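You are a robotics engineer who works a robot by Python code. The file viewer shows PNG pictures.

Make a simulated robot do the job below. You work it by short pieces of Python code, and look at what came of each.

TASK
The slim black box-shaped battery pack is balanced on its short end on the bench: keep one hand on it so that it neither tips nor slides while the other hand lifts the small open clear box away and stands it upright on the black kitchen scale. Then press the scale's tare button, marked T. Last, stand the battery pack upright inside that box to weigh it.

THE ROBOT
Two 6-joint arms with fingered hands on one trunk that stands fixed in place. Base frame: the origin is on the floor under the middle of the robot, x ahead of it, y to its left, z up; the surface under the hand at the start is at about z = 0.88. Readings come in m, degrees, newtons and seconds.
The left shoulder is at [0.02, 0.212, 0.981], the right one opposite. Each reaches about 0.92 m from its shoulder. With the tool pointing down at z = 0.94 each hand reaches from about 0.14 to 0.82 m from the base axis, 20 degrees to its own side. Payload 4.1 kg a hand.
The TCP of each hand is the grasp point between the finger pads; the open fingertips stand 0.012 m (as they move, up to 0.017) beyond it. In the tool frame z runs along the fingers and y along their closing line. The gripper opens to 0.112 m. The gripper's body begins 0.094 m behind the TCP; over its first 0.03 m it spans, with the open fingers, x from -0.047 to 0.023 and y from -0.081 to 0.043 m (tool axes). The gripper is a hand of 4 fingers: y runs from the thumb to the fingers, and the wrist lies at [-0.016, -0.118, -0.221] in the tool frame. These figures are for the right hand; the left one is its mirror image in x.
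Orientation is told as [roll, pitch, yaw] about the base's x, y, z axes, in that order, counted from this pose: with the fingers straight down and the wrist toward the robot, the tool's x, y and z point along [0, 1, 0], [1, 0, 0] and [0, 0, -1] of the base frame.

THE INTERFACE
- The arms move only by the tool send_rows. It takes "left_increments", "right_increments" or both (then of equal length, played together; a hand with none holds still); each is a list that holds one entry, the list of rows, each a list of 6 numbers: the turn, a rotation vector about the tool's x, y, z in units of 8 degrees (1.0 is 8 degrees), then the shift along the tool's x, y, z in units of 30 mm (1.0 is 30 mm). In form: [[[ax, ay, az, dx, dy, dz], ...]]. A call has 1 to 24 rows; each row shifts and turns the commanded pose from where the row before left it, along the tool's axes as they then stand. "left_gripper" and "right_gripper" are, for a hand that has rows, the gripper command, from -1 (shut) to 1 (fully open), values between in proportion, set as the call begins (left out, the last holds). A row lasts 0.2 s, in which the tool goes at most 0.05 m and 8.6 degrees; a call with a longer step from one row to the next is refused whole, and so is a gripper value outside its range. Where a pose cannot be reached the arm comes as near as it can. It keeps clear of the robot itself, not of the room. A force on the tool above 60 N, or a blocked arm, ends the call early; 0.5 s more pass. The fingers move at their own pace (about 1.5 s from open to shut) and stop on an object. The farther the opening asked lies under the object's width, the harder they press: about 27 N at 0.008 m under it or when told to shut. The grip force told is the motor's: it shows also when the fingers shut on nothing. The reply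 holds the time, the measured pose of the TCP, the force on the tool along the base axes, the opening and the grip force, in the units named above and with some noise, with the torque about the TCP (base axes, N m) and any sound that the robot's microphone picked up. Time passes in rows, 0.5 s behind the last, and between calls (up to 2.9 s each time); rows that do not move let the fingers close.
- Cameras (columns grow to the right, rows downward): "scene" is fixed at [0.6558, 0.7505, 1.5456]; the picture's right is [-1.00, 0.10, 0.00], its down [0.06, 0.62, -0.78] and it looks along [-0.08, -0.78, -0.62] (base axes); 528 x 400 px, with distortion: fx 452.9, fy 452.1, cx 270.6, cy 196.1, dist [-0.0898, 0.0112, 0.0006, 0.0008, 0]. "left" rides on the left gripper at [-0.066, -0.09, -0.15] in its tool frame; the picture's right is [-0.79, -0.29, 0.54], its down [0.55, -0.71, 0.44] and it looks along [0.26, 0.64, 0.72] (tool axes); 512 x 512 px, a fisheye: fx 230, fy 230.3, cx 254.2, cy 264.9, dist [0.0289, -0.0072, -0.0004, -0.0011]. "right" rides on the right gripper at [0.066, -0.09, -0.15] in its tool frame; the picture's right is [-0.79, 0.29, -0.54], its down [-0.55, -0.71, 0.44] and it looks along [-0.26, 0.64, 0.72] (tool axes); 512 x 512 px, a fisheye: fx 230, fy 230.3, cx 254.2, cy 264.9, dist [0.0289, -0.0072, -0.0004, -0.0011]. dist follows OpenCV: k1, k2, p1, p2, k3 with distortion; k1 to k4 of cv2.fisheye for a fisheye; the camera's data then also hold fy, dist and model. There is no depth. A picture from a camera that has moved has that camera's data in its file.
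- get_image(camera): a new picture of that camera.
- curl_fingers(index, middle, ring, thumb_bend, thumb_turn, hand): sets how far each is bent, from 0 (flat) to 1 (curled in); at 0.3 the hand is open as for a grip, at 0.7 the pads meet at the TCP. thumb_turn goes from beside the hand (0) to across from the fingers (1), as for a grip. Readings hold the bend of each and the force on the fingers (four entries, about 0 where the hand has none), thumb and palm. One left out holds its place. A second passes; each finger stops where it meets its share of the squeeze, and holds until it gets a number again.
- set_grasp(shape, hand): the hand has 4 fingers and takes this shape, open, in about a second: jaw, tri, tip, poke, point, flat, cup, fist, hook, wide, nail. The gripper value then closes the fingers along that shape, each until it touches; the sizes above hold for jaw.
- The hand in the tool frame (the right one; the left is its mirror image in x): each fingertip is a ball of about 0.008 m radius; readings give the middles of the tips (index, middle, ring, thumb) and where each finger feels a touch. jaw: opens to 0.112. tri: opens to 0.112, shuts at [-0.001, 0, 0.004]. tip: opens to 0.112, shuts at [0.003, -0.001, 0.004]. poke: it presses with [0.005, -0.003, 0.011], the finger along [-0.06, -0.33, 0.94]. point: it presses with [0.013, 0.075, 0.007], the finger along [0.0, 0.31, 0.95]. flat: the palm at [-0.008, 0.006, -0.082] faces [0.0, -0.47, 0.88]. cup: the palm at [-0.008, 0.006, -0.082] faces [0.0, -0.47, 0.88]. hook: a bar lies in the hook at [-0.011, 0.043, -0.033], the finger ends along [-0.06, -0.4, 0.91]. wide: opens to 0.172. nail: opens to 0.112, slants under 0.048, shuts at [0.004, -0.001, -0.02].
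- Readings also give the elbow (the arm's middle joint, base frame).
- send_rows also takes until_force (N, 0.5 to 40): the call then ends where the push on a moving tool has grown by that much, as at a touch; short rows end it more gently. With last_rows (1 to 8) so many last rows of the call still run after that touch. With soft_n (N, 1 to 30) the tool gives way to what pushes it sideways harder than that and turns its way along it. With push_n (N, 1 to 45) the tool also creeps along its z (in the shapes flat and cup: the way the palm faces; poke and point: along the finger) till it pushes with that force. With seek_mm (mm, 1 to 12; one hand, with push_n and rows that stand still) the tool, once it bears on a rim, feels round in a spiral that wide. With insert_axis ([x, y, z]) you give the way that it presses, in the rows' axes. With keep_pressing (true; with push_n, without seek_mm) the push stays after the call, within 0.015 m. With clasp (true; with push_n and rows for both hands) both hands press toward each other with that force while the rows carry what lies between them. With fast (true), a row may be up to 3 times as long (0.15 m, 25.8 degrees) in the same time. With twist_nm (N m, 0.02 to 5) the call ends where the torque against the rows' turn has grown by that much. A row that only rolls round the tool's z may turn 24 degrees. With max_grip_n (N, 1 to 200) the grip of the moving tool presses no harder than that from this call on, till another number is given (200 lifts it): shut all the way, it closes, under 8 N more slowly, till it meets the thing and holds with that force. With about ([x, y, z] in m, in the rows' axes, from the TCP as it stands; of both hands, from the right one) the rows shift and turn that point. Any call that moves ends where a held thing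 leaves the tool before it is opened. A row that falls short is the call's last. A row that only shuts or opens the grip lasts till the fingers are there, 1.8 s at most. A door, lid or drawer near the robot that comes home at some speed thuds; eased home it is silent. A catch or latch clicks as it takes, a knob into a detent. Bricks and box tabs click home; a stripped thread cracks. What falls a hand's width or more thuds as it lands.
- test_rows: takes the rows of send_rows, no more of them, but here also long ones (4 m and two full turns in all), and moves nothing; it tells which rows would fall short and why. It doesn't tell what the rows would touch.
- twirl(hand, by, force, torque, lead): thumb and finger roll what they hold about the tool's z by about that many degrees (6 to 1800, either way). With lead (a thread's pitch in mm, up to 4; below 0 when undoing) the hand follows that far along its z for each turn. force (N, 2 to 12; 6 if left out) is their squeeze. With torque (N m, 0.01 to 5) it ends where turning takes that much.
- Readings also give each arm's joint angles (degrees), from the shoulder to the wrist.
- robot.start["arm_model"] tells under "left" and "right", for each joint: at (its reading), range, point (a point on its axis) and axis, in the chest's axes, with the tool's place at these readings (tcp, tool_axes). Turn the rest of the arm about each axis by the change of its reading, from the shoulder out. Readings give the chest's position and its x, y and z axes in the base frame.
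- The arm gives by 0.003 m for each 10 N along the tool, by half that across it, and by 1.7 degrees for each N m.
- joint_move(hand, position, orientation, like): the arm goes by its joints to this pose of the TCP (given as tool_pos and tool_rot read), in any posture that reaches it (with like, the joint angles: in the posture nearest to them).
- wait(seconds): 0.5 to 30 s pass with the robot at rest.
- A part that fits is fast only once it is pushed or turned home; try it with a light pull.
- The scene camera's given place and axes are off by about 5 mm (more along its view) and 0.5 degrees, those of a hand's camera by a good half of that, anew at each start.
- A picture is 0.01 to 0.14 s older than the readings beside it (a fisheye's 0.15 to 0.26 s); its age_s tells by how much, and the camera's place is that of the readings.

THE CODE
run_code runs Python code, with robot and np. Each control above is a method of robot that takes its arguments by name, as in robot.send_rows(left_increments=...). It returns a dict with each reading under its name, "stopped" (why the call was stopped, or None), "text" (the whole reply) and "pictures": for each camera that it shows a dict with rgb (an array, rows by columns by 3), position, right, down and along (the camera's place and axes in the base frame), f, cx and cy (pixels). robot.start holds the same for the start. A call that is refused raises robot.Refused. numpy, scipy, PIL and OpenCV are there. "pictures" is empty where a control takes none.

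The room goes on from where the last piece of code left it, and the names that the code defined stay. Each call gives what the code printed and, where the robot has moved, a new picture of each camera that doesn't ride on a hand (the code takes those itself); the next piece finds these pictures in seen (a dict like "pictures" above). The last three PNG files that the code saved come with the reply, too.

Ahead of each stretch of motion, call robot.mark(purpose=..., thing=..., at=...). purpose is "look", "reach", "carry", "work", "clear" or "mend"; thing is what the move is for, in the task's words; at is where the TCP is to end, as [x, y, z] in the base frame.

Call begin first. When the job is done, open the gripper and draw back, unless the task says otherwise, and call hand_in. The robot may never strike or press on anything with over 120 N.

Request:
begin()

```text
The code runs in /workdir/runs/start0.
time_s: 0.0
left_tool_pos: [0.4392, 0.1475, 1.1726]
left_tool_rot: [0.0, 0.0, 0.1]
left_wrist_force: [0.4, -0.4, 1.3]
left_ft_torque: [0.01, 0.0, -0.01]
left_gripper_width: 0.1116
left_grasp_force: 0.0
left_shape: jaw
left_bend: [0.3, 0.3, 0.3, 0.3, 0.97]
left_finger forces: [0.1, 0.0, 0.1, 0.0, 0.0, 0.0]
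left_fingertips: [[-0.012, 0.0625, 0.004], [0.0105, 0.0643, 0.0032], [0.0332, 0.0642, -0.0003], [-0.0004, -0.0642, 0.0022]]
left_joint angles: [-39.3, 3.7, 0.0, 101.5, -42.5, 61.4, 49.1]
left_elbow: [0.0678, 0.3017, 1.3392]
right_tool_pos: [0.5161, -0.2216, 1.1313]
right_tool_rot: [0.0, 0.0, -0.1]
right_wrist_force: [0.1, -0.7, 0.2]
right_ft_torque: [-0.02, -0.03, 0.01]
right_gripper_width: 0.1114
right_grasp_force: 0.0
right_shape: jaw
right_bend: [0.3, 0.3, 0.3, 0.3, 0.97]
right_finger forces: [0.0, 0.1, 0.0, 0.0, 0.1, 0.0]
right_fingertips: [[0.0124, 0.063, 0.0043], [-0.0111, 0.0643, 0.0037], [-0.0339, 0.0645, -0.0006], [0.0004, -0.0643, 0.0013]]
right_joint angles: [-22.3, 9.6, 0.0, 95.8, -38.6, 50.5, 34.3]
right_elbow: [0.1107, -0.3016, 1.3342]
chest position: [0.0009, 0.0001, 0.9796]
chest axes: [[1.0, 0.0, 0.0], [0.0, 1.0, 0.0], [0.0, 0.0, 1.0]]
at 0 s; pictures: scene
```

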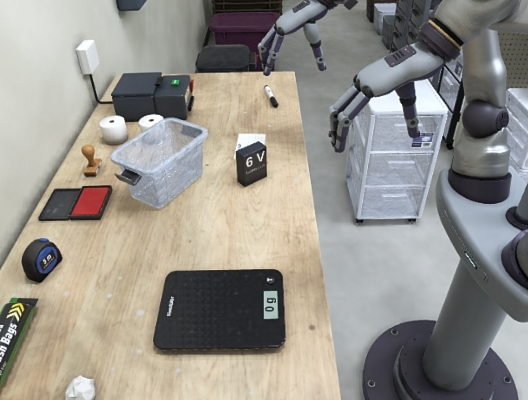

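```python
from PIL import Image
import cv2
print(robot.start.keys())
for k,v in robot.start.items():
    if k not in('pictures','text'): print(k,v)
P={}
for c in ['scene','left','right']:
    r=robot.get_image(camera=c)
    p=r['pictures'][c]; P[c]=p
    print(c,{k:v for k,v in p.items() if k!='rgb'})
    Image.fromarray(p['rgb']).resize((p['rgb'].shape[1]*2,p['rgb'].shape[0]*2),Image.LANCZOS).save(c+'.png')
```

```text
dict_keys(['stopped', 'text', 'time_s', 'left_tool_pos', 'left_tool_rot', 'left_wrist_force', 'left_ft_torque', 'left_gripper_width', 'left_grasp_force', 'left_shape', 'left_bend', 'left_finger forces', 'left_fingertips', 'left_joint angles', 'left_elbow', 'right_tool_pos', 'right_tool_rot', 'right_wrist_force', 'right_ft_torque', 'right_gripper_width', 'right_grasp_force', 'right_shape', 'right_bend', 'right_finger forces', 'right_fingertips', 'right_joint angles', 'right_elbow', 'chest position', 'chest axes', 'pictures', 'arm_model'])
stopped None
time_s 0.0
left_tool_pos [0.4392, 0.1475, 1.1726]
left_tool_rot [0.0, 0.0, 0.1]
left_wrist_force [0.4, -0.4, 1.3]
left_ft_torque [0.01, 0.0, -0.01]
left_gripper_width 0.1116
left_grasp_force 0.0
left_shape jaw
left_bend [0.3, 0.3, 0.3, 0.3, 0.97]
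left_finger forces [0.1, 0.0, 0.1, 0.0, 0.0, 0.0]
left_fingertips [[-0.012, 0.0625, 0.004], [0.0105, 0.0643, 0.0032], [0.0332, 0.0642, -0.0003], [-0.0004, -0.0642, 0.0022]]
left_joint angles [-39.3, 3.7, 0.0, 101.5, -42.5, 61.4, 49.1]
left_elbow [0.0678, 0.3017, 1.3392]
right_tool_pos [0.5161, -0.2216, 1.1313]
right_tool_rot [0.0, 0.0, -0.1]
right_wrist_force [0.1, -0.7, 0.2]
right_ft_torque [-0.02, -0.03, 0.01]
right_gripper_width 0.1114
right_grasp_force 0.0
right_shape jaw
right_bend [0.3, 0.3, 0.3, 0.3, 0.97]
right_finger forces [0.0, 0.1, 0.0, 0.0, 0.1, 0.0]
right_fingertips [[0.0124, 0.063, 0.0043], [-0.0111, 0.0643, 0.0037], [-0.0339, 0.0645, -0.0006], [0.0004, -0.0643, 0.0013]]
right_joint angles [-22.3, 9.6, 0.0, 95.8, -38.6, 50.5, 34.3]
right_elbow [0.1107, -0.3016, 1.3342]
chest position [0.0009, 0.0001, 0.9796]
chest axes [[1.0, 0.0, 0.0], [0.0, 1.0, 0.0], [0.0, 0.0, 1.0]]
arm_model {'left': {'at': [-39.27, 3.74, 0.0, 101.48, -42.5, 61.36, 49.14], 'range': [[-129.0, 129.0], [-84.0, 118.0], [0.0, 0.0], [2.0, 147.0], [-164.0, 164.0], [-115.0, 115.0], [-172.0, 172.0]], 'point': [[0.02, 0.1566, -0.1514], [0.02, 0.2119, 0.0], [0.0256, 0.2458, 0.1063], [0.0668, 0.3025, 0.3598], [0.1414, 0.2492, 0.3915], [0.3218, 0.1634, 0.4129], [0.3639, 0.1634, 0.357]], 'axis': [[0.0, 0.3429, 0.9394], [0.6329, 0.7273, -0.2655], [0.0, 0.0, 0.0], [0.6329, 0.7273, -0.2655], [-0.7471, 0.6637, 0.0372], [0.604, 0.6543, 0.4551], [-0.6018, 0.0, 0.7987]], 'slides': [False, False, False, False, False, False, False], 'tcp': [0.44, 0.1469, 0.1915], 'tool_axes': [[0.0, 1.0, -0.0001], [1.0, 0.0, 0.0], [0.0, -0.0001, -1.0]]}, 'right': {'at': [-22.29, 9.63, 0.0, 95.8, -38.63, 50.48, 34.29], 'range': [[-129.0, 129.0], [-84.0, 118.0], [0.0, 0.0], [2.0, 147.0], [-164.0, 164.0], [-115.0, 115.0], [-172.0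, 172.0]], 'point': [[0.02, -0.1566, -0.1514], [0.02, -0.2119, 0.0], [0.0373, -0.243, 0.1059], [0.1108, -0.3007, 0.3518], [0.1999, -0.2702, 0.3747], [0.3983, -0.2389, 0.3722], [0.4404, -0.2389, 0.3163]], 'axis': [[0.0, 0.3429, -0.9394], [-0.3793, 0.8692, 0.3173], [0.0, 0.0, 0.0], [-0.3793, 0.8692, 0.3173], [0.8919, 0.4347, -0.1246], [-0.45, 0.8262, -0.339], [0.6019, 0.0001, -0.7986]], 'slides': [False, False, False, False, False, False, False], 'tcp': [0.5165, -0.2224, 0.1508], 'tool_axes': [[0.0, 1.0, 0.0002], [1.0, 0.0, 0.0], [0.0, 0.0002, -1.0]]}}
scene {'position': array([0.6558, 0.7505, 1.5456]), 'right': array([-0.9951,  0.0984,  0.    ]), 'down': array([ 0.0611,  0.6177, -0.784 ]), 'along': array([-0.0772, -0.7802, -0.6208]), 'f': 452.9, 'cx': 270.6, 'cy': 196.1, 'fy': 452.1, 'dist': array([-0.0898,  0.0112,  0.0006,  0.0008,  0.    ]), 'model': 'radial', 'age_s': 0.117}
left {'position': array([0.3509, 0.0801, 1.3212]), 'right': array([-0.2854, -0.7935, -0.5376]), 'down': array([-0.7104,  0.5516, -0.4371]), 'along': array([ 0.6434,  0.2571, -0.7211]), 'f': 230.0, 'cx': 254.2, 'cy': 264.9, 'fy': 230.3, 'dist': array([ 0.0289, -0.0072, -0.0004, -0.0011]), 'model': 'fisheye', 'age_s': 0.236}
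right {'position': array([ 0.4278, -0.1555,  1.2832]), 'right': array([ 0.287 , -0.7931,  0.5373]), 'down': array([-0.7091, -0.5529, -0.4374]), 'along': array([ 0.6441, -0.2555, -0.7211]), 'f': 230.0, 'cx': 254.2, 'cy': 264.9, 'fy': 230.3, 'dist': array([ 0.0289, -0.0072, -0.0004, -0.0011]), 'model': 'fisheye', 'age_s': 0.207}
at 0 s; pictures: scene.png, left.png, right.png
```

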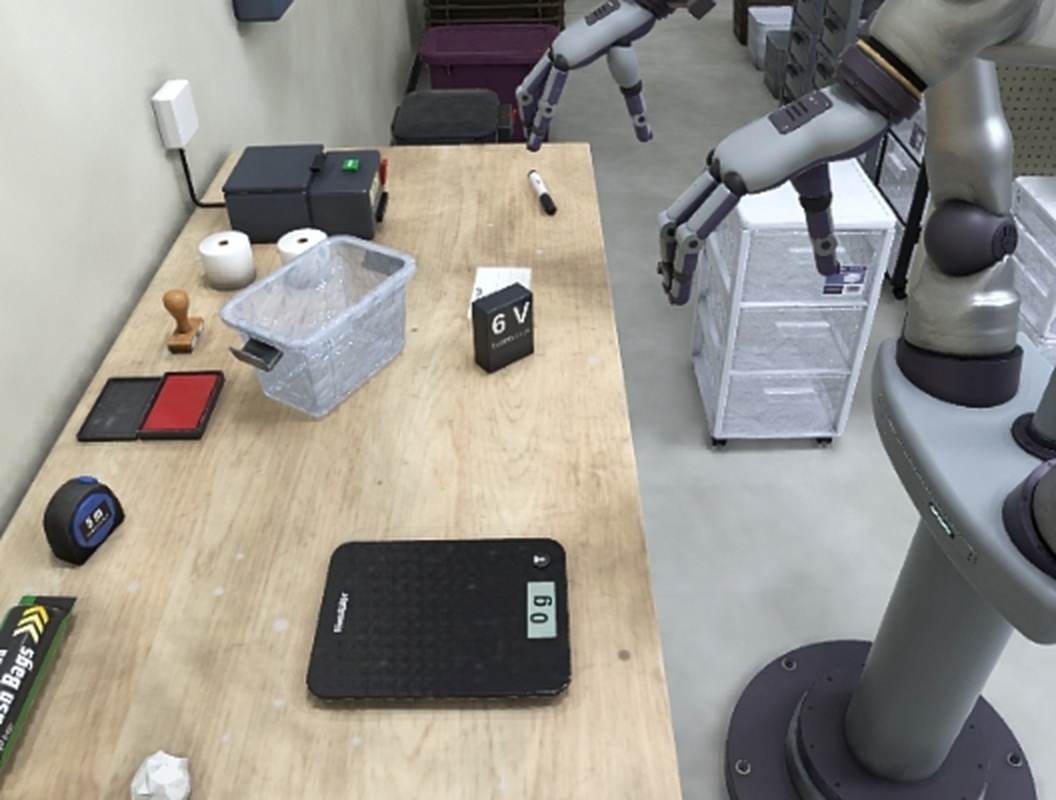

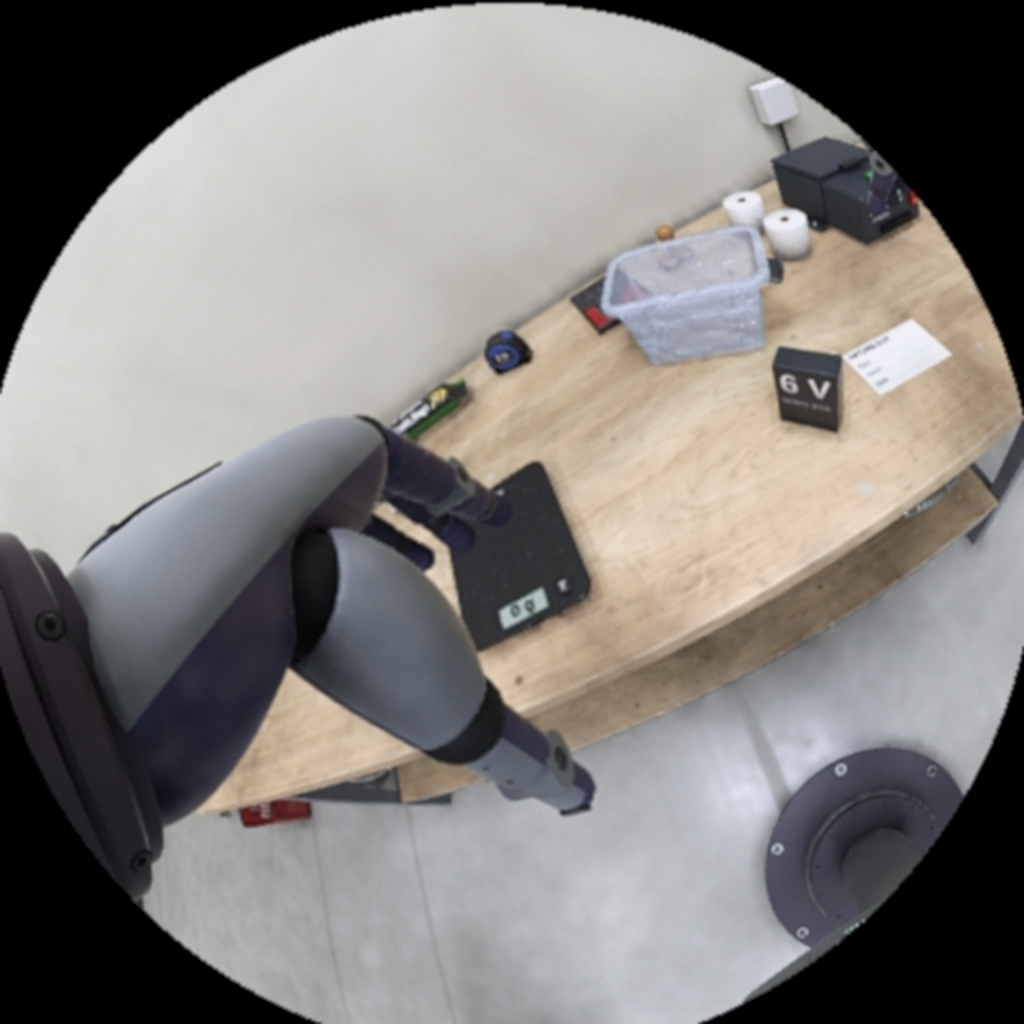

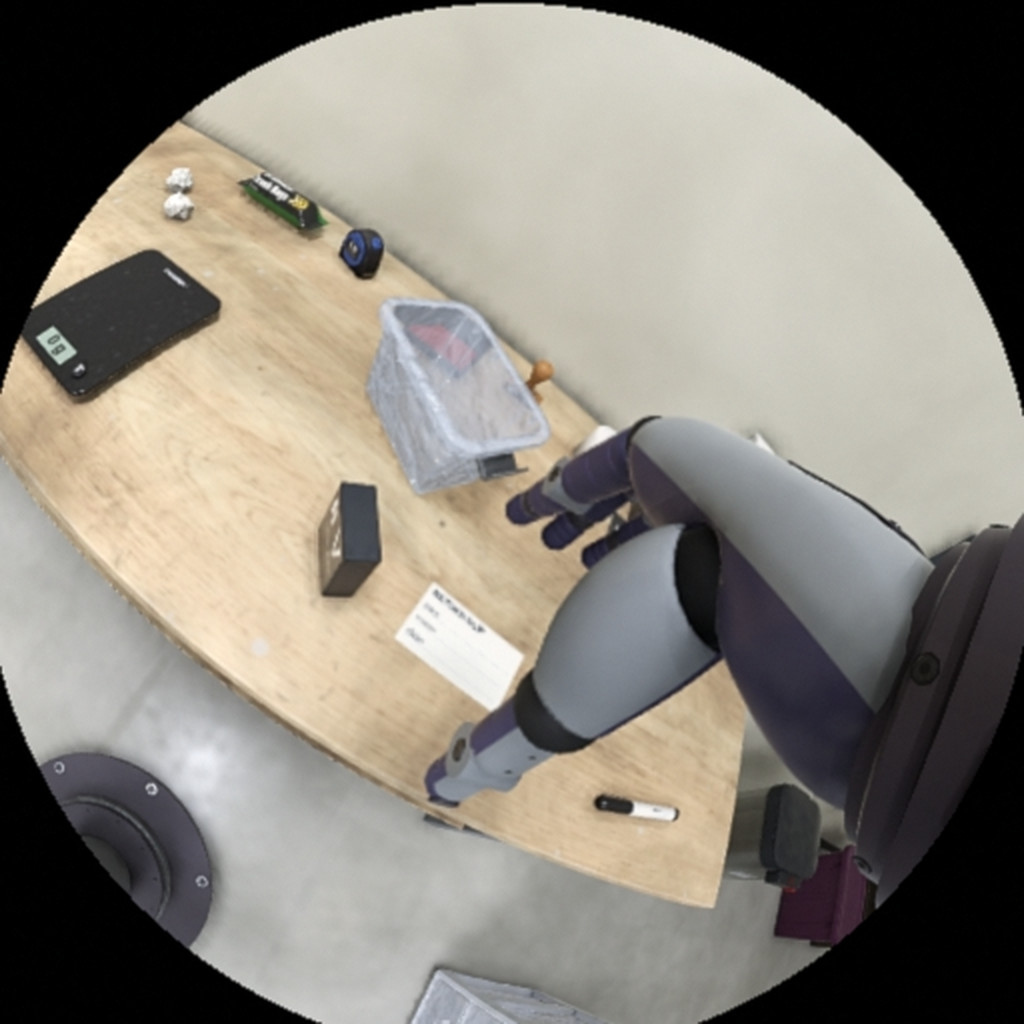

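```python
from scipy.spatial.transform import Rotation as Rot
from scipy.optimize import least_squares
from PIL import ImageDraw
def Kof(p): return np.array([[p['f'],0,p['cx']],[0,p['fy'],p['cy']],[0,0,1.]])
def Rof(p):
    R=np.array([p['right'],p['down'],p['along']]); u,s,v=np.linalg.svd(R); return u@v
def ray(p,uv):
    a=np.array(uv,float).reshape(1,1,2)
    if p['model']=='fisheye': n=cv2.fisheye.undistortPoints(a,Kof(p),np.array(p['dist']).reshape(4,1))
    else: n=cv2.undistortPoints(a,Kof(p),np.array(p['dist']))
    d=Rof(p).T@np.array([n[0,0,0],n[0,0,1],1]); return d/np.linalg.norm(d)
def proj(p,X):
    X=np.array(X,float).reshape(-1,3); c=(X-p['position'])@Rof(p).T
    if p['model']=='fisheye':
        r=np.hypot(c[:,0],c[:,1]); th=np.arctan2(r,c[:,2]); k=p['dist']
        td=th*(1+k[0]*th**2+k[1]*th**4+k[2]*th**6+k[3]*th**8)
        return np.stack([p['f']*td*c[:,0]/r+p['cx'],p['fy']*td*c[:,1]/r+p['cy']],1)
    return cv2.projectPoints(c,np.zeros(3),np.zeros(3),Kof(p),np.array(p['dist']))[0].reshape(-1,2)
def onz(p,uv,z):
    d=ray(p,uv); return p['position']+d*(z-p['position'][2])/d[2]
def tri(obs):
    A=np.zeros((3,3));b=np.zeros(3)
    for p,uv in obs:
        d=ray(p,uv);M=np.eye(3)-np.outer(d,d);A+=M;b+=M@p['position']
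    X=np.linalg.solve(A,b); return X,[np.round(proj(p,X)[0]-uv,1) for p,uv in obs]
def crop(p,box,name,s=8,pts=None,lines=None,grid=10,gamma=1):
    x0,y0,x1,y1=box
    rgb=p['rgb']
    if gamma!=1: rgb=(255*(rgb/255.)**gamma).astype(np.uint8)
    im=Image.fromarray(rgb).crop(box).resize(((x1-x0)*s,(y1-y0)*s),Image.BICUBIC)
    d=ImageDraw.Draw(im)
    f=lambda u,v:((u-x0+.5)*s,(v-y0+.5)*s)
    if grid:
        for u in range((x0//grid+1)*grid,x1,grid):
            a=f(u,y0)[0]; d.line([a,0,a,8],fill='red'); d.text((a+2,8),str(u),fill='red')
        for v in range((y0//grid+1)*grid,y1,grid):
            a=f(x0,v)[1]; d.line([0,a,8,a],fill='red'); d.text((10,a-5),str(v),fill='red')
    if pts is not None:
        for u,v in pts:
            a,b=f(u,v); d.ellipse([a-3,b-3,a+3,b+3],outline='lime')
    if lines is not None:
        for L in lines: d.line([f(u,v) for u,v in L],fill='lime')
    im.save(name)
crop(P['scene'],(100,105,280,220),'a.png',6)
crop(P['left'],(290,100,440,230),'b.png',7)
crop(P['right'],(145,135,290,310),'c.png',6)
```

```text
at 0 s; pictures: a.png, b.png, c.png
```

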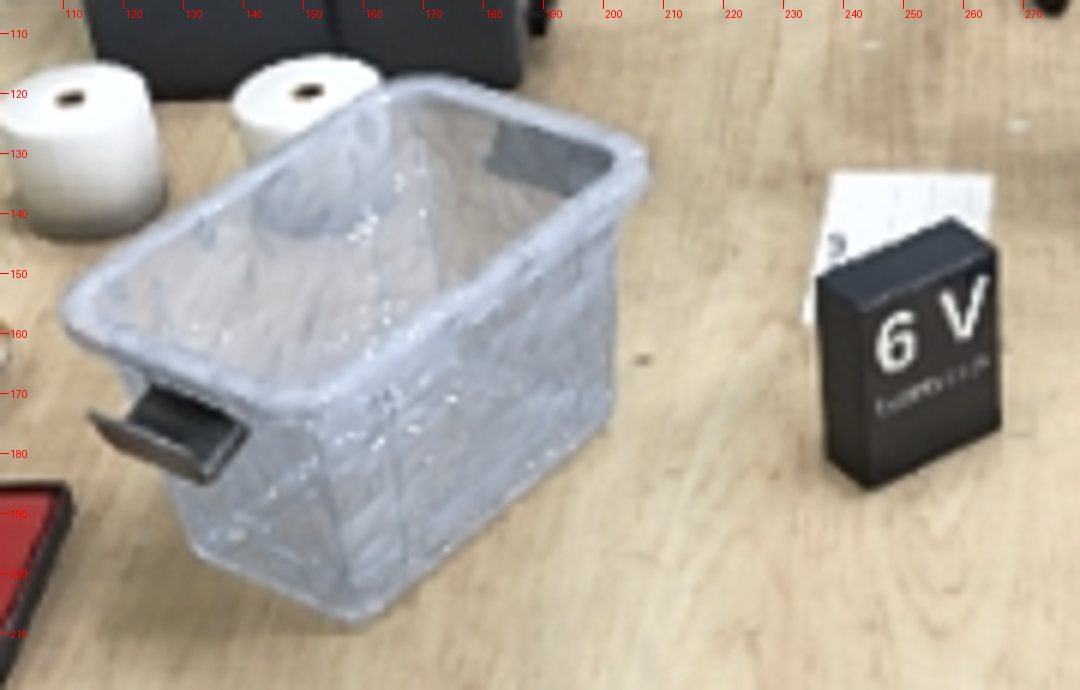

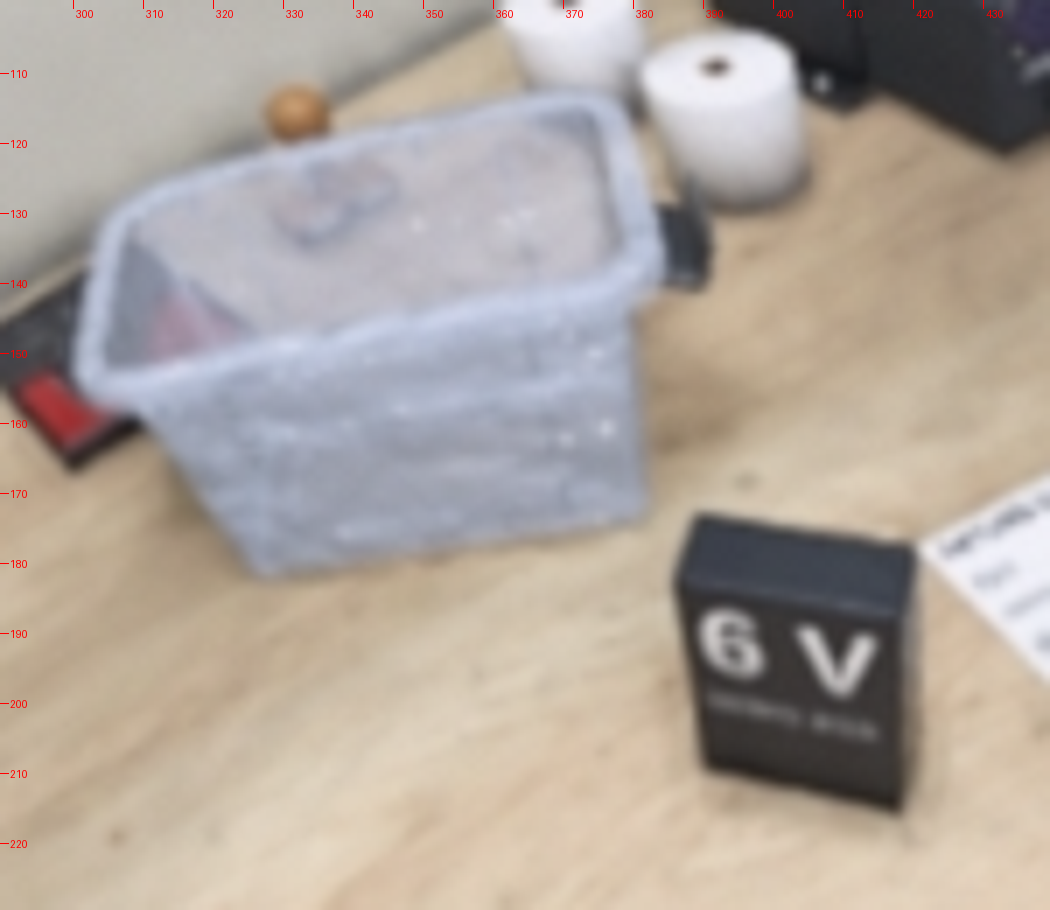

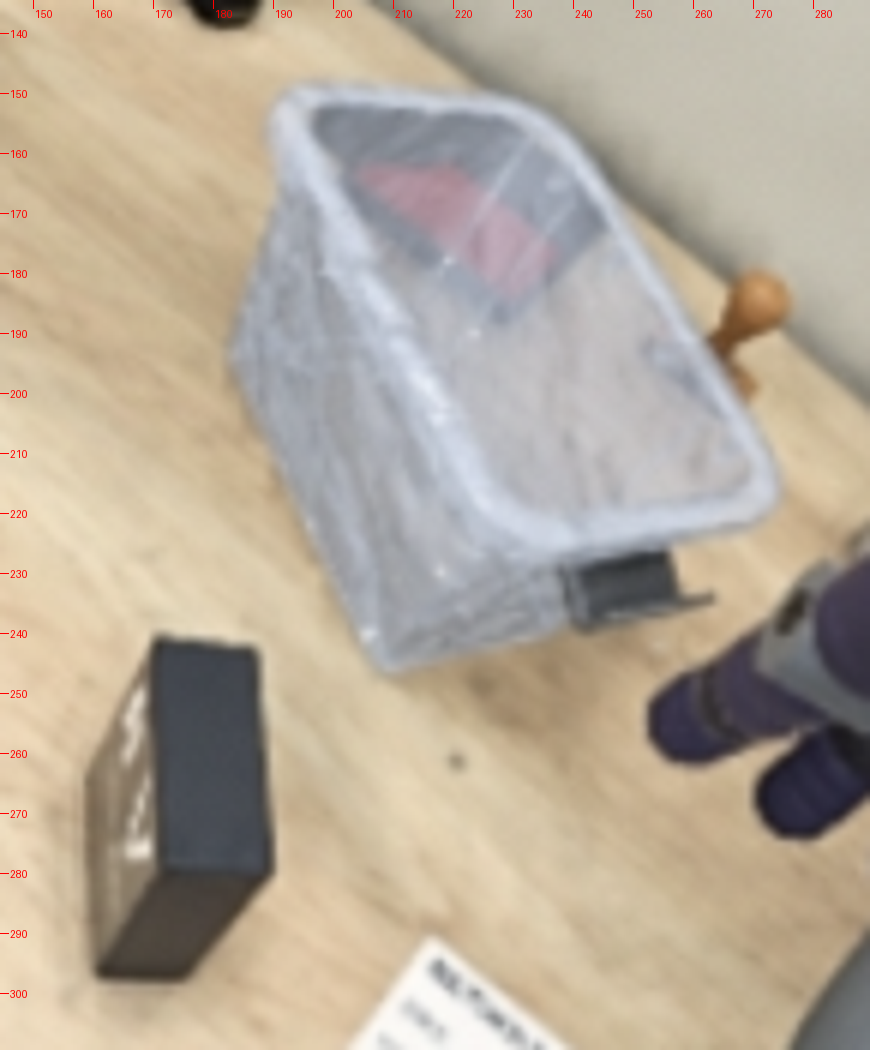

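```python
crop(P['scene'],(140,255,300,365),'a.png',7)
crop(P['left'],(210,220,310,335),'b.png',8)
crop(P['right'],(0,115,120,210),'c.png',8)
S,L,Rr=P['scene'],P['left'],P['right']
def c2p(x,y,box,s): return (x/s+box[0]-.5,y/s+box[1]-.5)
sa=lambda x,y:c2p(x,y,(100,105),6); lb=lambda x,y:c2p(x,y,(290,100),7); rc=lambda x,y:c2p(x,y,(145,135),6)
ob={'top front left':[(S,sa(859,310)),(L,lb(674,582)),(Rr,rc(155,636))],
'top front right':[(S,sa(997,251)),(L,lb(908,615)),(Rr,rc(160,872))],
'top back left':[(S,sa(816,279)),(L,lb(698,512)),(Rr,rc(258,648))],
'top back right':[(S,sa(951,216)),(L,lb(918,546)),(Rr,rc(274,873))],
'bot front left':[(S,sa(868,491)),(L,lb(704,770)),(Rr,rc(86,778))],
'bot front right':[(S,sa(1001,428)),(L,lb(902,814)),(Rr,rc(95,978))],
'spot':[(S,sa(644,359)),(L,lb(747,481)),(Rr,rc(457,762))],
'stampball':[(S,(88,150)),(L,lb(297,114)),(Rr,rc(758,299))],
}
for k,o in ob.items():
    X,e=tri(o); print(k,X.round(4),e)
```

```text
top front left [ 0.6371 -0.115   0.9785] [array([-1.4, -0.1]), array([ 1.1, -0.9]), array([-2.6,  0.5])]
top front right [ 0.5809 -0.1519  0.979 ] [array([-1.2, -0.4]), array([ 0.6, -0.2]), array([-1.9,  0.7])]
top back left [ 0.6528 -0.1391  0.9787] [array([-1.4, -0.3]), array([ 1.1, -0.8]), array([-2.6,  0.5])]
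top back right [ 0.597  -0.1748  0.9806] [array([-1.1,  0.2]), array([ 1.1, -1.3]), array([-2.5,  0.4])]
bot front left [ 0.6372 -0.1144  0.8932] [array([-1.5, -0.2]), array([ 1. , -0.5]), array([-2.1,  0.4])]
bot front right [ 0.5814 -0.1506  0.8942] [array([-1.7, -0.2]), array([ 0.9, -0.6]), array([-2.6,  0.9])]
spot [ 0.7263 -0.2168  0.8934] [array([-0.9, -0.2]), array([ 0.9, -0.5]), array([-1.6,  0. ])]
stampball [ 1.0151 -0.2262  0.9515] [array([-0.5, -0.5]), array([0.6, 0.1]), array([-0.5, -0.3])]
at 0 s; pictures: a.png, b.png, c.png
```

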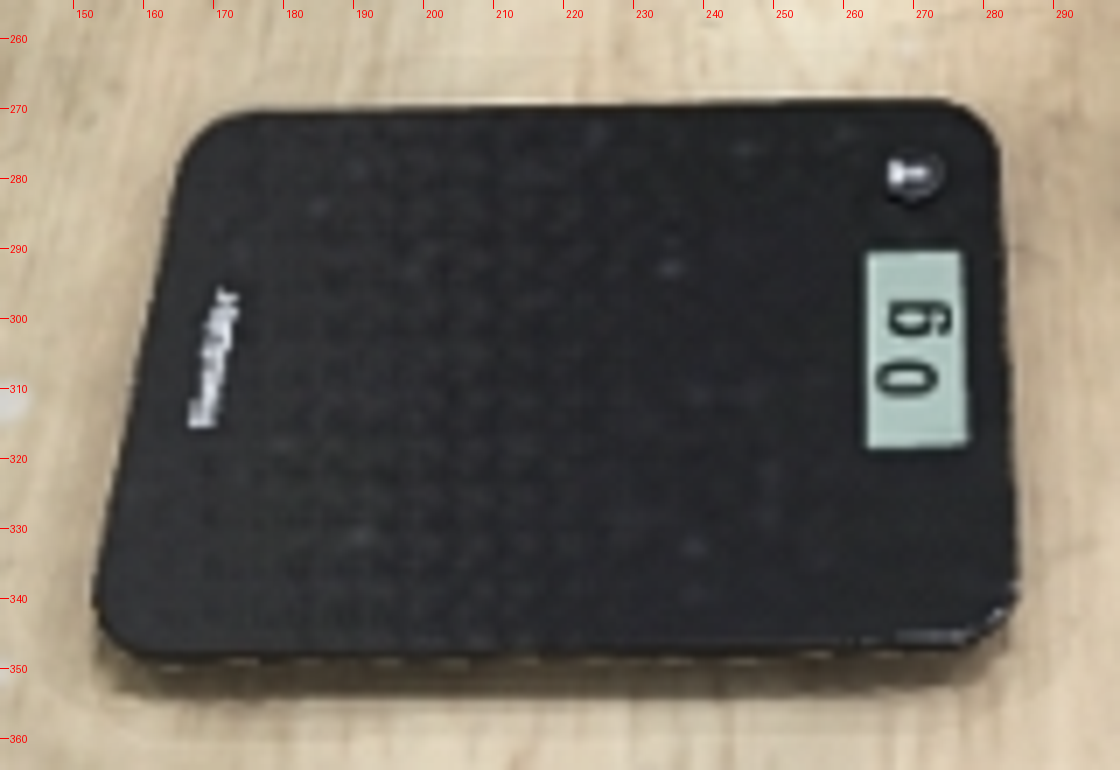

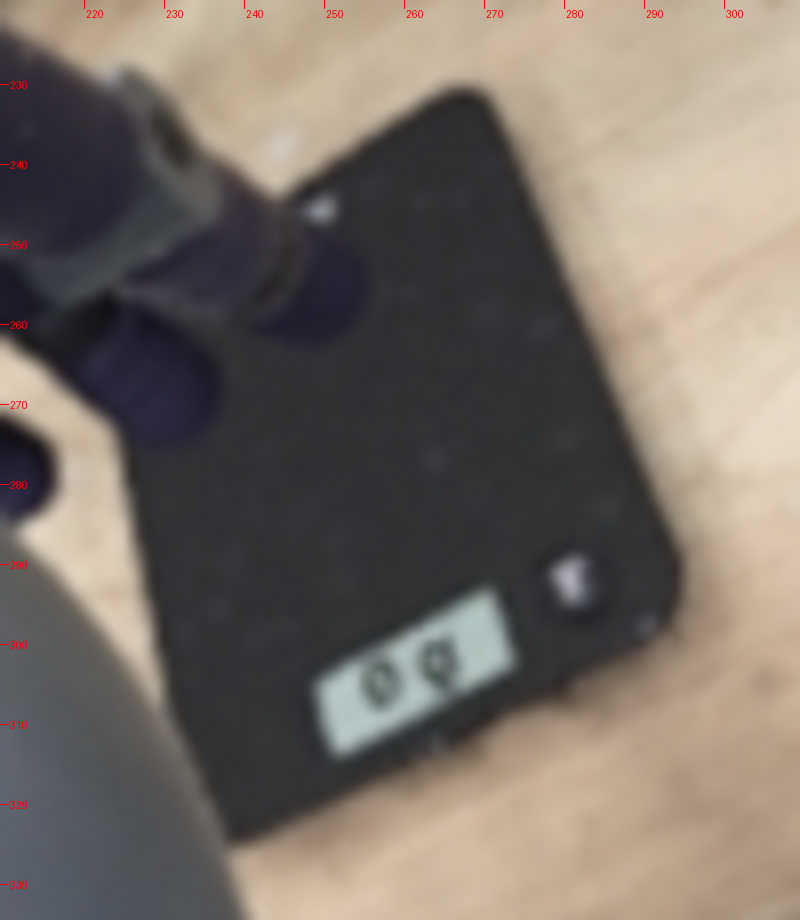

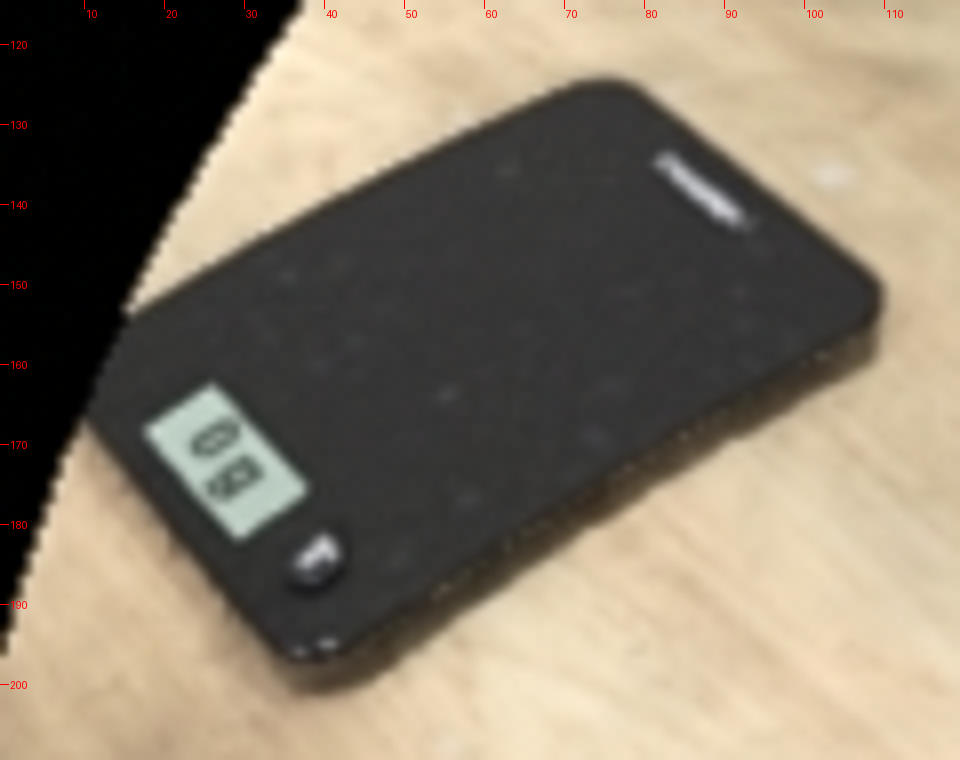

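```python
R0=np.array([[0,1,0],[1,0,0],[0,0,-1.]]).T
def Rtool(rpy): return Rot.from_euler('xyz',rpy,degrees=True).as_matrix()@R0
def pose(r,h): return np.array(r[h+'_tool_pos']),Rtool(r[h+'_tool_rot'])
def tips(r,h):
    p,R=pose(r,h); return p+np.array(r[h+'_fingertips'])@R.T
st=robot.start
tl,tr=tips(st,'left'),tips(st,'right')
crop(S,(245,0,440,170),'a.png',6,pts=proj(S,np.vstack([tl,tr])))
crop(L,(190,220,320,430),'b.png',5,pts=proj(L,tl))
crop(Rr,(200,220,330,430),'c.png',5,pts=proj(Rr,tr))
print(proj(S,np.vstack([tl,tr])),proj(L,tl),proj(Rr,tr))
```

```text
[[328.36554346 137.90823656]
 [330.16102009 144.92374695]
 [333.44733533 150.83032502]
 [406.72017547 136.97776302]
 [262.56828528  76.86822993]
 [261.16050916  72.50906545]
 [260.27476096  66.90359472]
 [317.3870906   71.44750983]] [[248.95062654 254.69460776]
 [230.19400915 265.90500217]
 [211.17550972 276.81750905]
 [285.14557488 390.67562444]] [[256.43297459 255.41569153]
 [275.61901836 267.5113321 ]
 [295.14736969 277.83550697]
 [220.20770148 390.32319877]]
at 0 s; pictures: a.png, b.png, c.png
```

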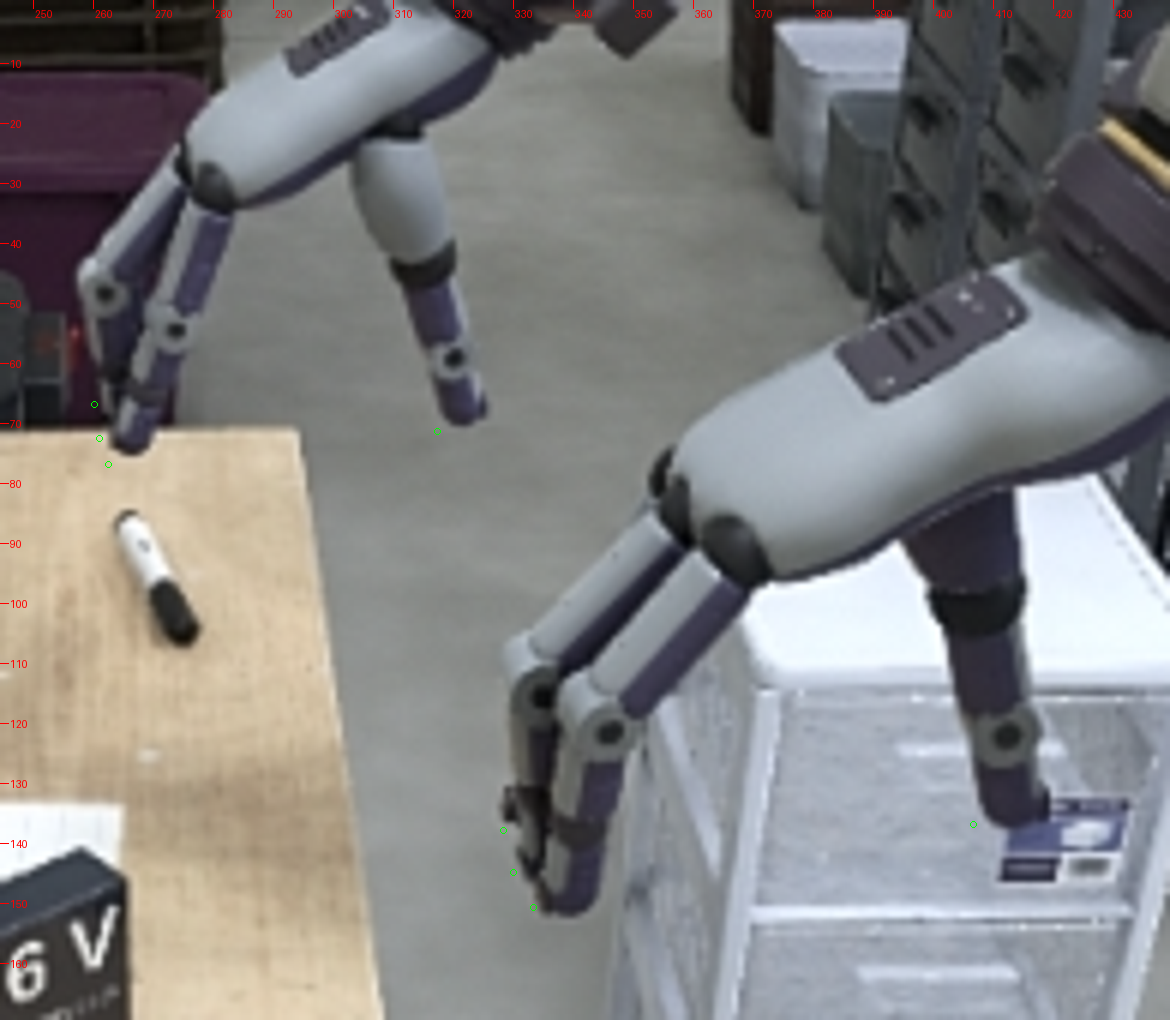

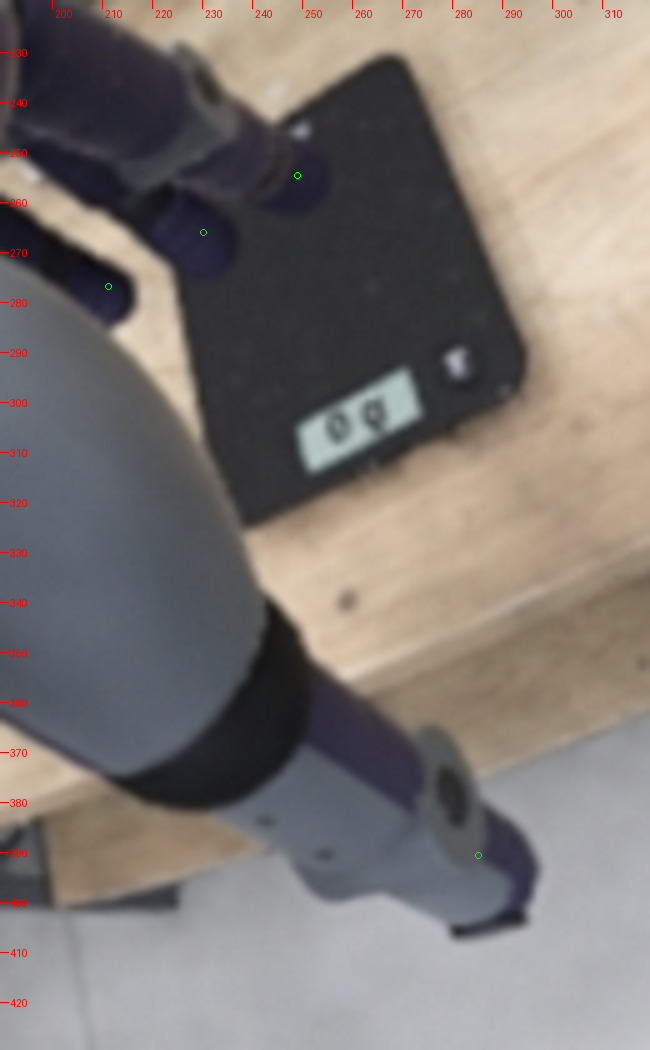

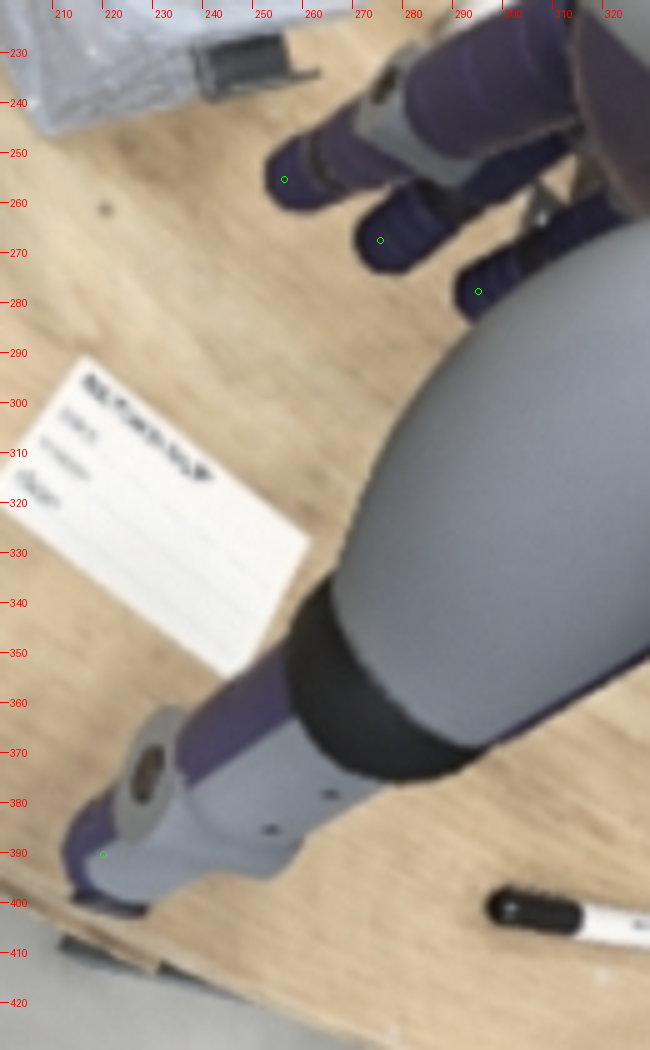

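```python
s2=lambda x,y:c2p(x,y,(140,255),7); l2=lambda x,y:c2p(x,y,(210,220),8); r2=lambda x,y:c2p(x,y,(0,115),8)
s3=lambda x,y:c2p(x,y,(245,0),6); l3=lambda x,y:c2p(x,y,(190,220),5); r3=lambda x,y:c2p(x,y,(200,220),5)
h2=lambda x,y:(x/2-.5,y/2-.5)
IM={'S':('scene',S),'L':('left',L),'R':('right',Rr)}
OB={
'tfl':{'S':sa(859,310),'L':lb(674,582),'R':rc(155,636)},
'tfr':{'S':sa(997,251),'L':lb(908,615),'R':rc(160,872)},
'tbl':{'S':sa(816,279),'L':lb(698,512),'R':rc(258,648)},
'tbr':{'S':sa(951,216),'L':lb(918,546),'R':rc(274,873)},
'T_bfl':{'S':sa(868,491),'L':lb(704,770),'R':rc(86,778)},
'T_bfr':{'S':sa(1001,428),'L':lb(902,814),'R':rc(95,978)},
'T_spot':{'S':sa(644,359),'L':lb(747,481),'R':rc(457,762)},
'stamp':{'S':h2(176,301),'L':lb(297,114),'R':rc(758,299)},
'D1':{'S':s2(866,253),'L':l2(494,586),'R':r2(309,489)},
'D2':{'S':s2(962,251),'L':l2(518,664),'R':r2(240,543)},
'D3':{'S':s2(969,446),'L':l2(334,760),'R':r2(141,430)},
'D4':{'S':s2(866,449),'L':l2(313,685),'R':r2(213,381)},
'Tbtn':{'S':s2(913,174),'L':l2(572,582),'R':r2(316,556)},
'T_spot2':{'S':h2(624,655),'L':l3(347,601)},
'T_spot3':{'S':h2(593,361),'L':h2(866,488),'R':h2(260,648)},
'T_spot4':{'S':h2(281,625),'L':l2(281,144),'R':r2(832,176)},
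'T_paper1':{'L':lb(918,544),'R':r3(85,353)},
'T_paper2':{'S':sa(832,173),'L':h2(912,320),'R':r3(312,540)},
'T_corner':{'S':s3(299,429),'R':h2(715,908)},
'roll1':{'S':sa(309,92),'L':lb(716,67)},
}
KN=[('S',tr[3],s3(463,406),1.),('S',tr[0],s3(132,436),1.),('S',tl[2],s3(568,890),1.),('S',tl[3],s3(1008,800),1.),
('L',tl[0],l3(294,179),1.5),('L',tl[1],l3(200,243),1.5),('R',tr[0],r3(297,177),1.5),('R',tr[1],r3(389,239),1.5)]
def corr(p,c):
    q=dict(p); R=Rof(p); q['position']=p['position']+R.T@c[3:]
    R2=Rot.from_rotvec(c[:3]).as_matrix()@R; q['right'],q['down'],q['along']=R2; return q
def bundle(zt_prior=(0.88,0.008)):
    names=list(OB); X0=np.array([tri([(IM[k][1],uv) for k,uv in OB[n].items()])[0] for n in names])
    cams=['scene','left','right']
    def f(x):
        C={c:x[6*i:6*i+6] for i,c in enumerate(cams)}; zt=x[18]; X=x[19:].reshape(-1,3)
        Q={k:corr(v[1],C[v[0]]) for k,v in IM.items()}; r=[]
        for n,Xi in zip(names,X):
            for k,uv in OB[n].items(): r+=list((proj(Q[k],Xi)[0]-uv)/.5)
            if n.startswith('T_'): r.append((Xi[2]-zt)/.0005)
        for k,Xk,uv,sg in KN: r+=list((proj(Q[k],Xk)[0]-uv)/sg)
        r+=list(C['scene']/np.array([.0087]*3+[.005,.005,.008]))
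        for c in cams[1:]: r+=list(C[c]/np.array([.005]*3+[.003]*3))
        r.append((zt-zt_prior[0])/zt_prior[1])
        return np.array(r)
    s=least_squares(f,np.r_[np.zeros(18),.885,X0.ravel()],loss='soft_l1',f_scale=2,x_scale=.01)
    C={c:s.x[6*i:6*i+6] for i,c in enumerate(cams)}
    return C,s.x[18],dict(zip(names,s.x[19:].reshape(-1,3))),s
C,zt,XX,sol=bundle()
print(sol.cost,zt,{k:v.round(4) for k,v in C.items()})
Q={k:corr(v[1],C[v[0]]) for k,v in IM.items()}
for n in XX: print(n,XX[n].round(4),[(k,(proj(Q[k],XX[n])[0]-uv).round(1).tolist()) for k,uv in OB[n].items()])
for k,Xk,uv,sg in KN: print(k,(proj(Q[k],Xk)[0]-uv).round(1))
```

```text
13.748909335191161 0.8824898502918369 {'scene': array([ 0.0077,  0.0066, -0.0053, -0.0037, -0.0013,  0.0057]), 'left': array([ 0.004 , -0.0008, -0.0002,  0.    , -0.0015,  0.0017]), 'right': array([-0.0009,  0.0016,  0.0027, -0.0015,  0.0009, -0.0004])}
tfl [ 0.644  -0.1156  0.97  ] [('S', [-0.0, 0.1]), ('L', [0.0, -0.2]), ('R', [-0.1, 0.0])]
tfr [ 0.5869 -0.1532  0.9697] [('S', [0.5, -0.3]), ('L', [-0.5, 0.8]), ('R', [0.7, -0.1])]
tbl [ 0.6602 -0.1402  0.9699] [('S', [-0.3, -0.2]), ('L', [0.1, -0.1]), ('R', [-0.3, 0.1])]
tbr [ 0.6039 -0.1771  0.9704] [('S', [0.2, 0.3]), ('L', [0.1, -0.2]), ('R', [0.1, -0.1])]
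T_bfl [ 0.6442 -0.1153  0.8826] [('S', [0.1, 0.4]), ('L', [0.1, 0.0]), ('R', [0.2, -0.0])]
T_bfr [ 0.588  -0.1527  0.8826] [('S', [-0.0, 0.2]), ('L', [-0.0, 0.0]), ('R', [0.1, 0.1])]
T_spot [ 0.735  -0.2197  0.8825] [('S', [-0.0, 0.1]), ('L', [0.2, -0.0]), ('R', [-0.0, -0.1])]
stamp [ 1.0256 -0.2271  0.9441] [('S', [0.0, 0.0]), ('L', [-0.0, 0.2]), ('R', [0.2, -0.1])]
D1 [0.6269 0.218  0.9002] [('S', [-0.2, -0.2]), ('L', [-0.3, 0.3]), ('R', [0.1, 0.3])]
D2 [0.6022 0.2196 0.8992] [('S', [-0.2, -0.0]), ('L', [-0.0, -0.1]), ('R', [-0.3, 0.2])]
D3 [0.6065 0.2813 0.9004] [('S', [0.1, 0.1]), ('L', [-0.0, -0.2]), ('R', [0.0, 0.0])]
D4 [0.6318 0.2799 0.9009] [('S', [0.0, 0.0]), ('L', [-0.0, -0.1]), ('R', [-0.1, 0.1])]
Tbtn [0.6127 0.195  0.9024] [('S', [-0.3, -0.1]), ('L', [0.1, 0.1]), ('R', [-0.3, 0.0])]
T_spot2 [0.5498 0.2923 0.8824] [('S', [0.0, -0.1]), ('L', [-0.1, -0.0])]
T_spot3 [ 0.5171 -0.1302  0.8823] [('S', [0.1, -0.3]), ('L', [0.4, 0.1]), ('R', [-0.1, -0.5])]
T_spot4 [0.8495 0.2317 0.8825] [('S', [-0.1, 0.0]), ('L', [0.3, 0.2]), ('R', [0.0, -0.2])]
T_paper1 [ 0.6672 -0.2407  0.8825] [('L', [-0.3, 0.2]), ('R', [0.1, 0.2])]
T_paper2 [ 0.648  -0.3654  0.8824] [('S', [0.3, -0.1]), ('L', [-0.0, -0.6]), ('R', [-0.2, -0.0])]
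T_corner [ 0.4327 -0.7785  0.8825] [('S', [-0.4, -0.1]), ('R', [-0.2, 0.3])]
roll1 [ 0.884  -0.3664  0.941 ] [('S', [0.0, 0.0]), ('L', [0.0, -0.0])]
S [-0.   0.1]
S [-0.  1.]
S [ 0.1 -0.4]
S [0.5 0.2]
L [ 0.4 -0. ]
L [ 0.3 -1.6]
R [-0.6 -0.2]
R [ 0.1 -0.5]
at 0 s; pictures: none, as the robot has not moved
```

```python
Sc,Lc,Rc=Q['S'],Q['L'],Q['R']
def rrect(cx,cy,yaw,a,b,r,z,n=8):
    pts=[]
    for k,(sx,sy) in enumerate([(1,1),(-1,1),(-1,-1),(1,-1)]):
        for t in np.linspace(0,np.pi/2,n): 
            an=k*np.pi/2+t; pts.append([sx*(a-r)+r*np.cos(an),sy*(b-r)+r*np.sin(an)])
    pts.append(pts[0]); pts=np.array(pts); c,s=np.cos(yaw),np.sin(yaw)
    return np.c_[cx+pts[:,0]*c-pts[:,1]*s,cy+pts[:,0]*s+pts[:,1]*c,np.full(len(pts),z)]
def sdr(X,cx,cy,yaw,a,b,r):
    c,s=np.cos(yaw),np.sin(yaw); d=X[:2]-[cx,cy]; q=np.abs([d[0]*c+d[1]*s,-d[0]*s+d[1]*c])-[a-r,b-r]
    return np.linalg.norm(np.maximum(q,0))+min(max(q),0)-r
# rim centre line
rim=[(Sc,sa(*p)) for p in [(80,305),(130,335),(200,370),(280,400),(340,380),(420,320),(520,248),(600,192),(630,162),(590,130),(520,106),(430,86),(370,106),(280,162),(180,228)]]+\
[(Lc,lb(*p)) for p in [(92,365),(100,300),(120,228),(180,186),(280,160),(400,130),(520,108),(590,102),(620,150),(638,230),(620,277),(540,298),(400,322),(260,358),(150,382)]]+\
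[(Rc,rc(*p)) for p in [(292,105),(360,95),(440,102),(520,115),(580,170),(650,275),(720,385),(762,470),(740,508),(650,522),(550,533),(490,505),(440,405),(370,280),(310,165)]]
f=lambda x:[sdr(onz(p,uv,x[6]),*x[:6]) for p,uv in rim]
s=least_squares(f,[.82,-.12,.9,.1,.06,.02,.98]); RIM=s.x; print(RIM.round(4),np.degrees(RIM[2]),np.std(s.fun))
for p,uv in [(Sc,sa(195,555)),(Sc,sa(355,627)),(Sc,sa(612,420)),(Lc,lb(258,580)),(Lc,lb(648,520)),(Rc,rc(226,360)),(Rc,rc(385,675))]:
    X=onz(p,uv,zt); c,s_=np.cos(RIM[2]),np.sin(RIM[2]); d=X[:2]-RIM[:2]; print(X.round(4),np.round([d[0]*c+d[1]*s_,-d[0]*s_+d[1]*c],4))
sc=[(Sc,s2(*p)) for p in [(260,111),(500,107),(900,98),(980,115),(1001,170),(1010,400),(1019,580),(990,632),(900,648),(500,654),(170,655),(110,636),(92,595),(135,380),(177,175),(205,130)]]+\
[(Rc,r2(*p)) for p in [(200,277),(400,166),(570,85),(620,80),(750,175),(880,280)]]+[(Lc,l2(*p)) for p in [(330,165),(465,86),(560,255),(680,560),(400,772),(250,840),(140,560)]]
s=least_squares(lambda x:[sdr(onz(p,uv,.900),*x) for p,uv in sc],[.7,.25,0,.11,.08,.02]); SC=s.x; print(SC.round(4),np.degrees(SC[2]),np.std(s.fun))
def boxlines(x,zb=zt):
    return [rrect(*x[:3],x[3]+.005,x[4]+.005,x[5]+.005,x[6]),rrect(*x[:3],x[3]-.005,x[4]-.005,x[5]-.005,x[6]),rrect(*x[:3],.078,.04,.008,zb)]
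crop(S,(100,105,280,220),'a.png',6,lines=[proj(Sc,l) for l in boxlines(RIM)])
crop(L,(290,100,440,230),'b.png',7,lines=[proj(Lc,l) for l in boxlines(RIM)])
crop(Rr,(145,135,290,310),'c.png',6,lines=[proj(Rc,l) for l in boxlines(RIM)])
```

```text
[ 0.8268 -0.1409  0.9304  0.0987  0.0625  0.0236  1.0042] 53.3096322711962 0.0015100035926177105
[ 0.9096 -0.1046  0.8825] [ 0.0785 -0.0447]
[ 0.842  -0.0537  0.8825] [0.079  0.0399]
[ 0.7476 -0.1769  0.8825] [-0.0762  0.042 ]
[ 0.8396 -0.0519  0.8825] [0.079  0.0429]
[ 0.7473 -0.1784  0.8825] [-0.0776  0.0413]
[ 0.8364 -0.0544  0.8825] [0.075 0.044]
[ 0.7492 -0.1804  0.8825] [-0.078   0.0386]
[ 0.7017  0.2432 -0.0759  0.1092  0.0837  0.018 ] -4.349997694542901 0.0014077722844978565
at 0 s; pictures: a.png, b.png, c.png
```

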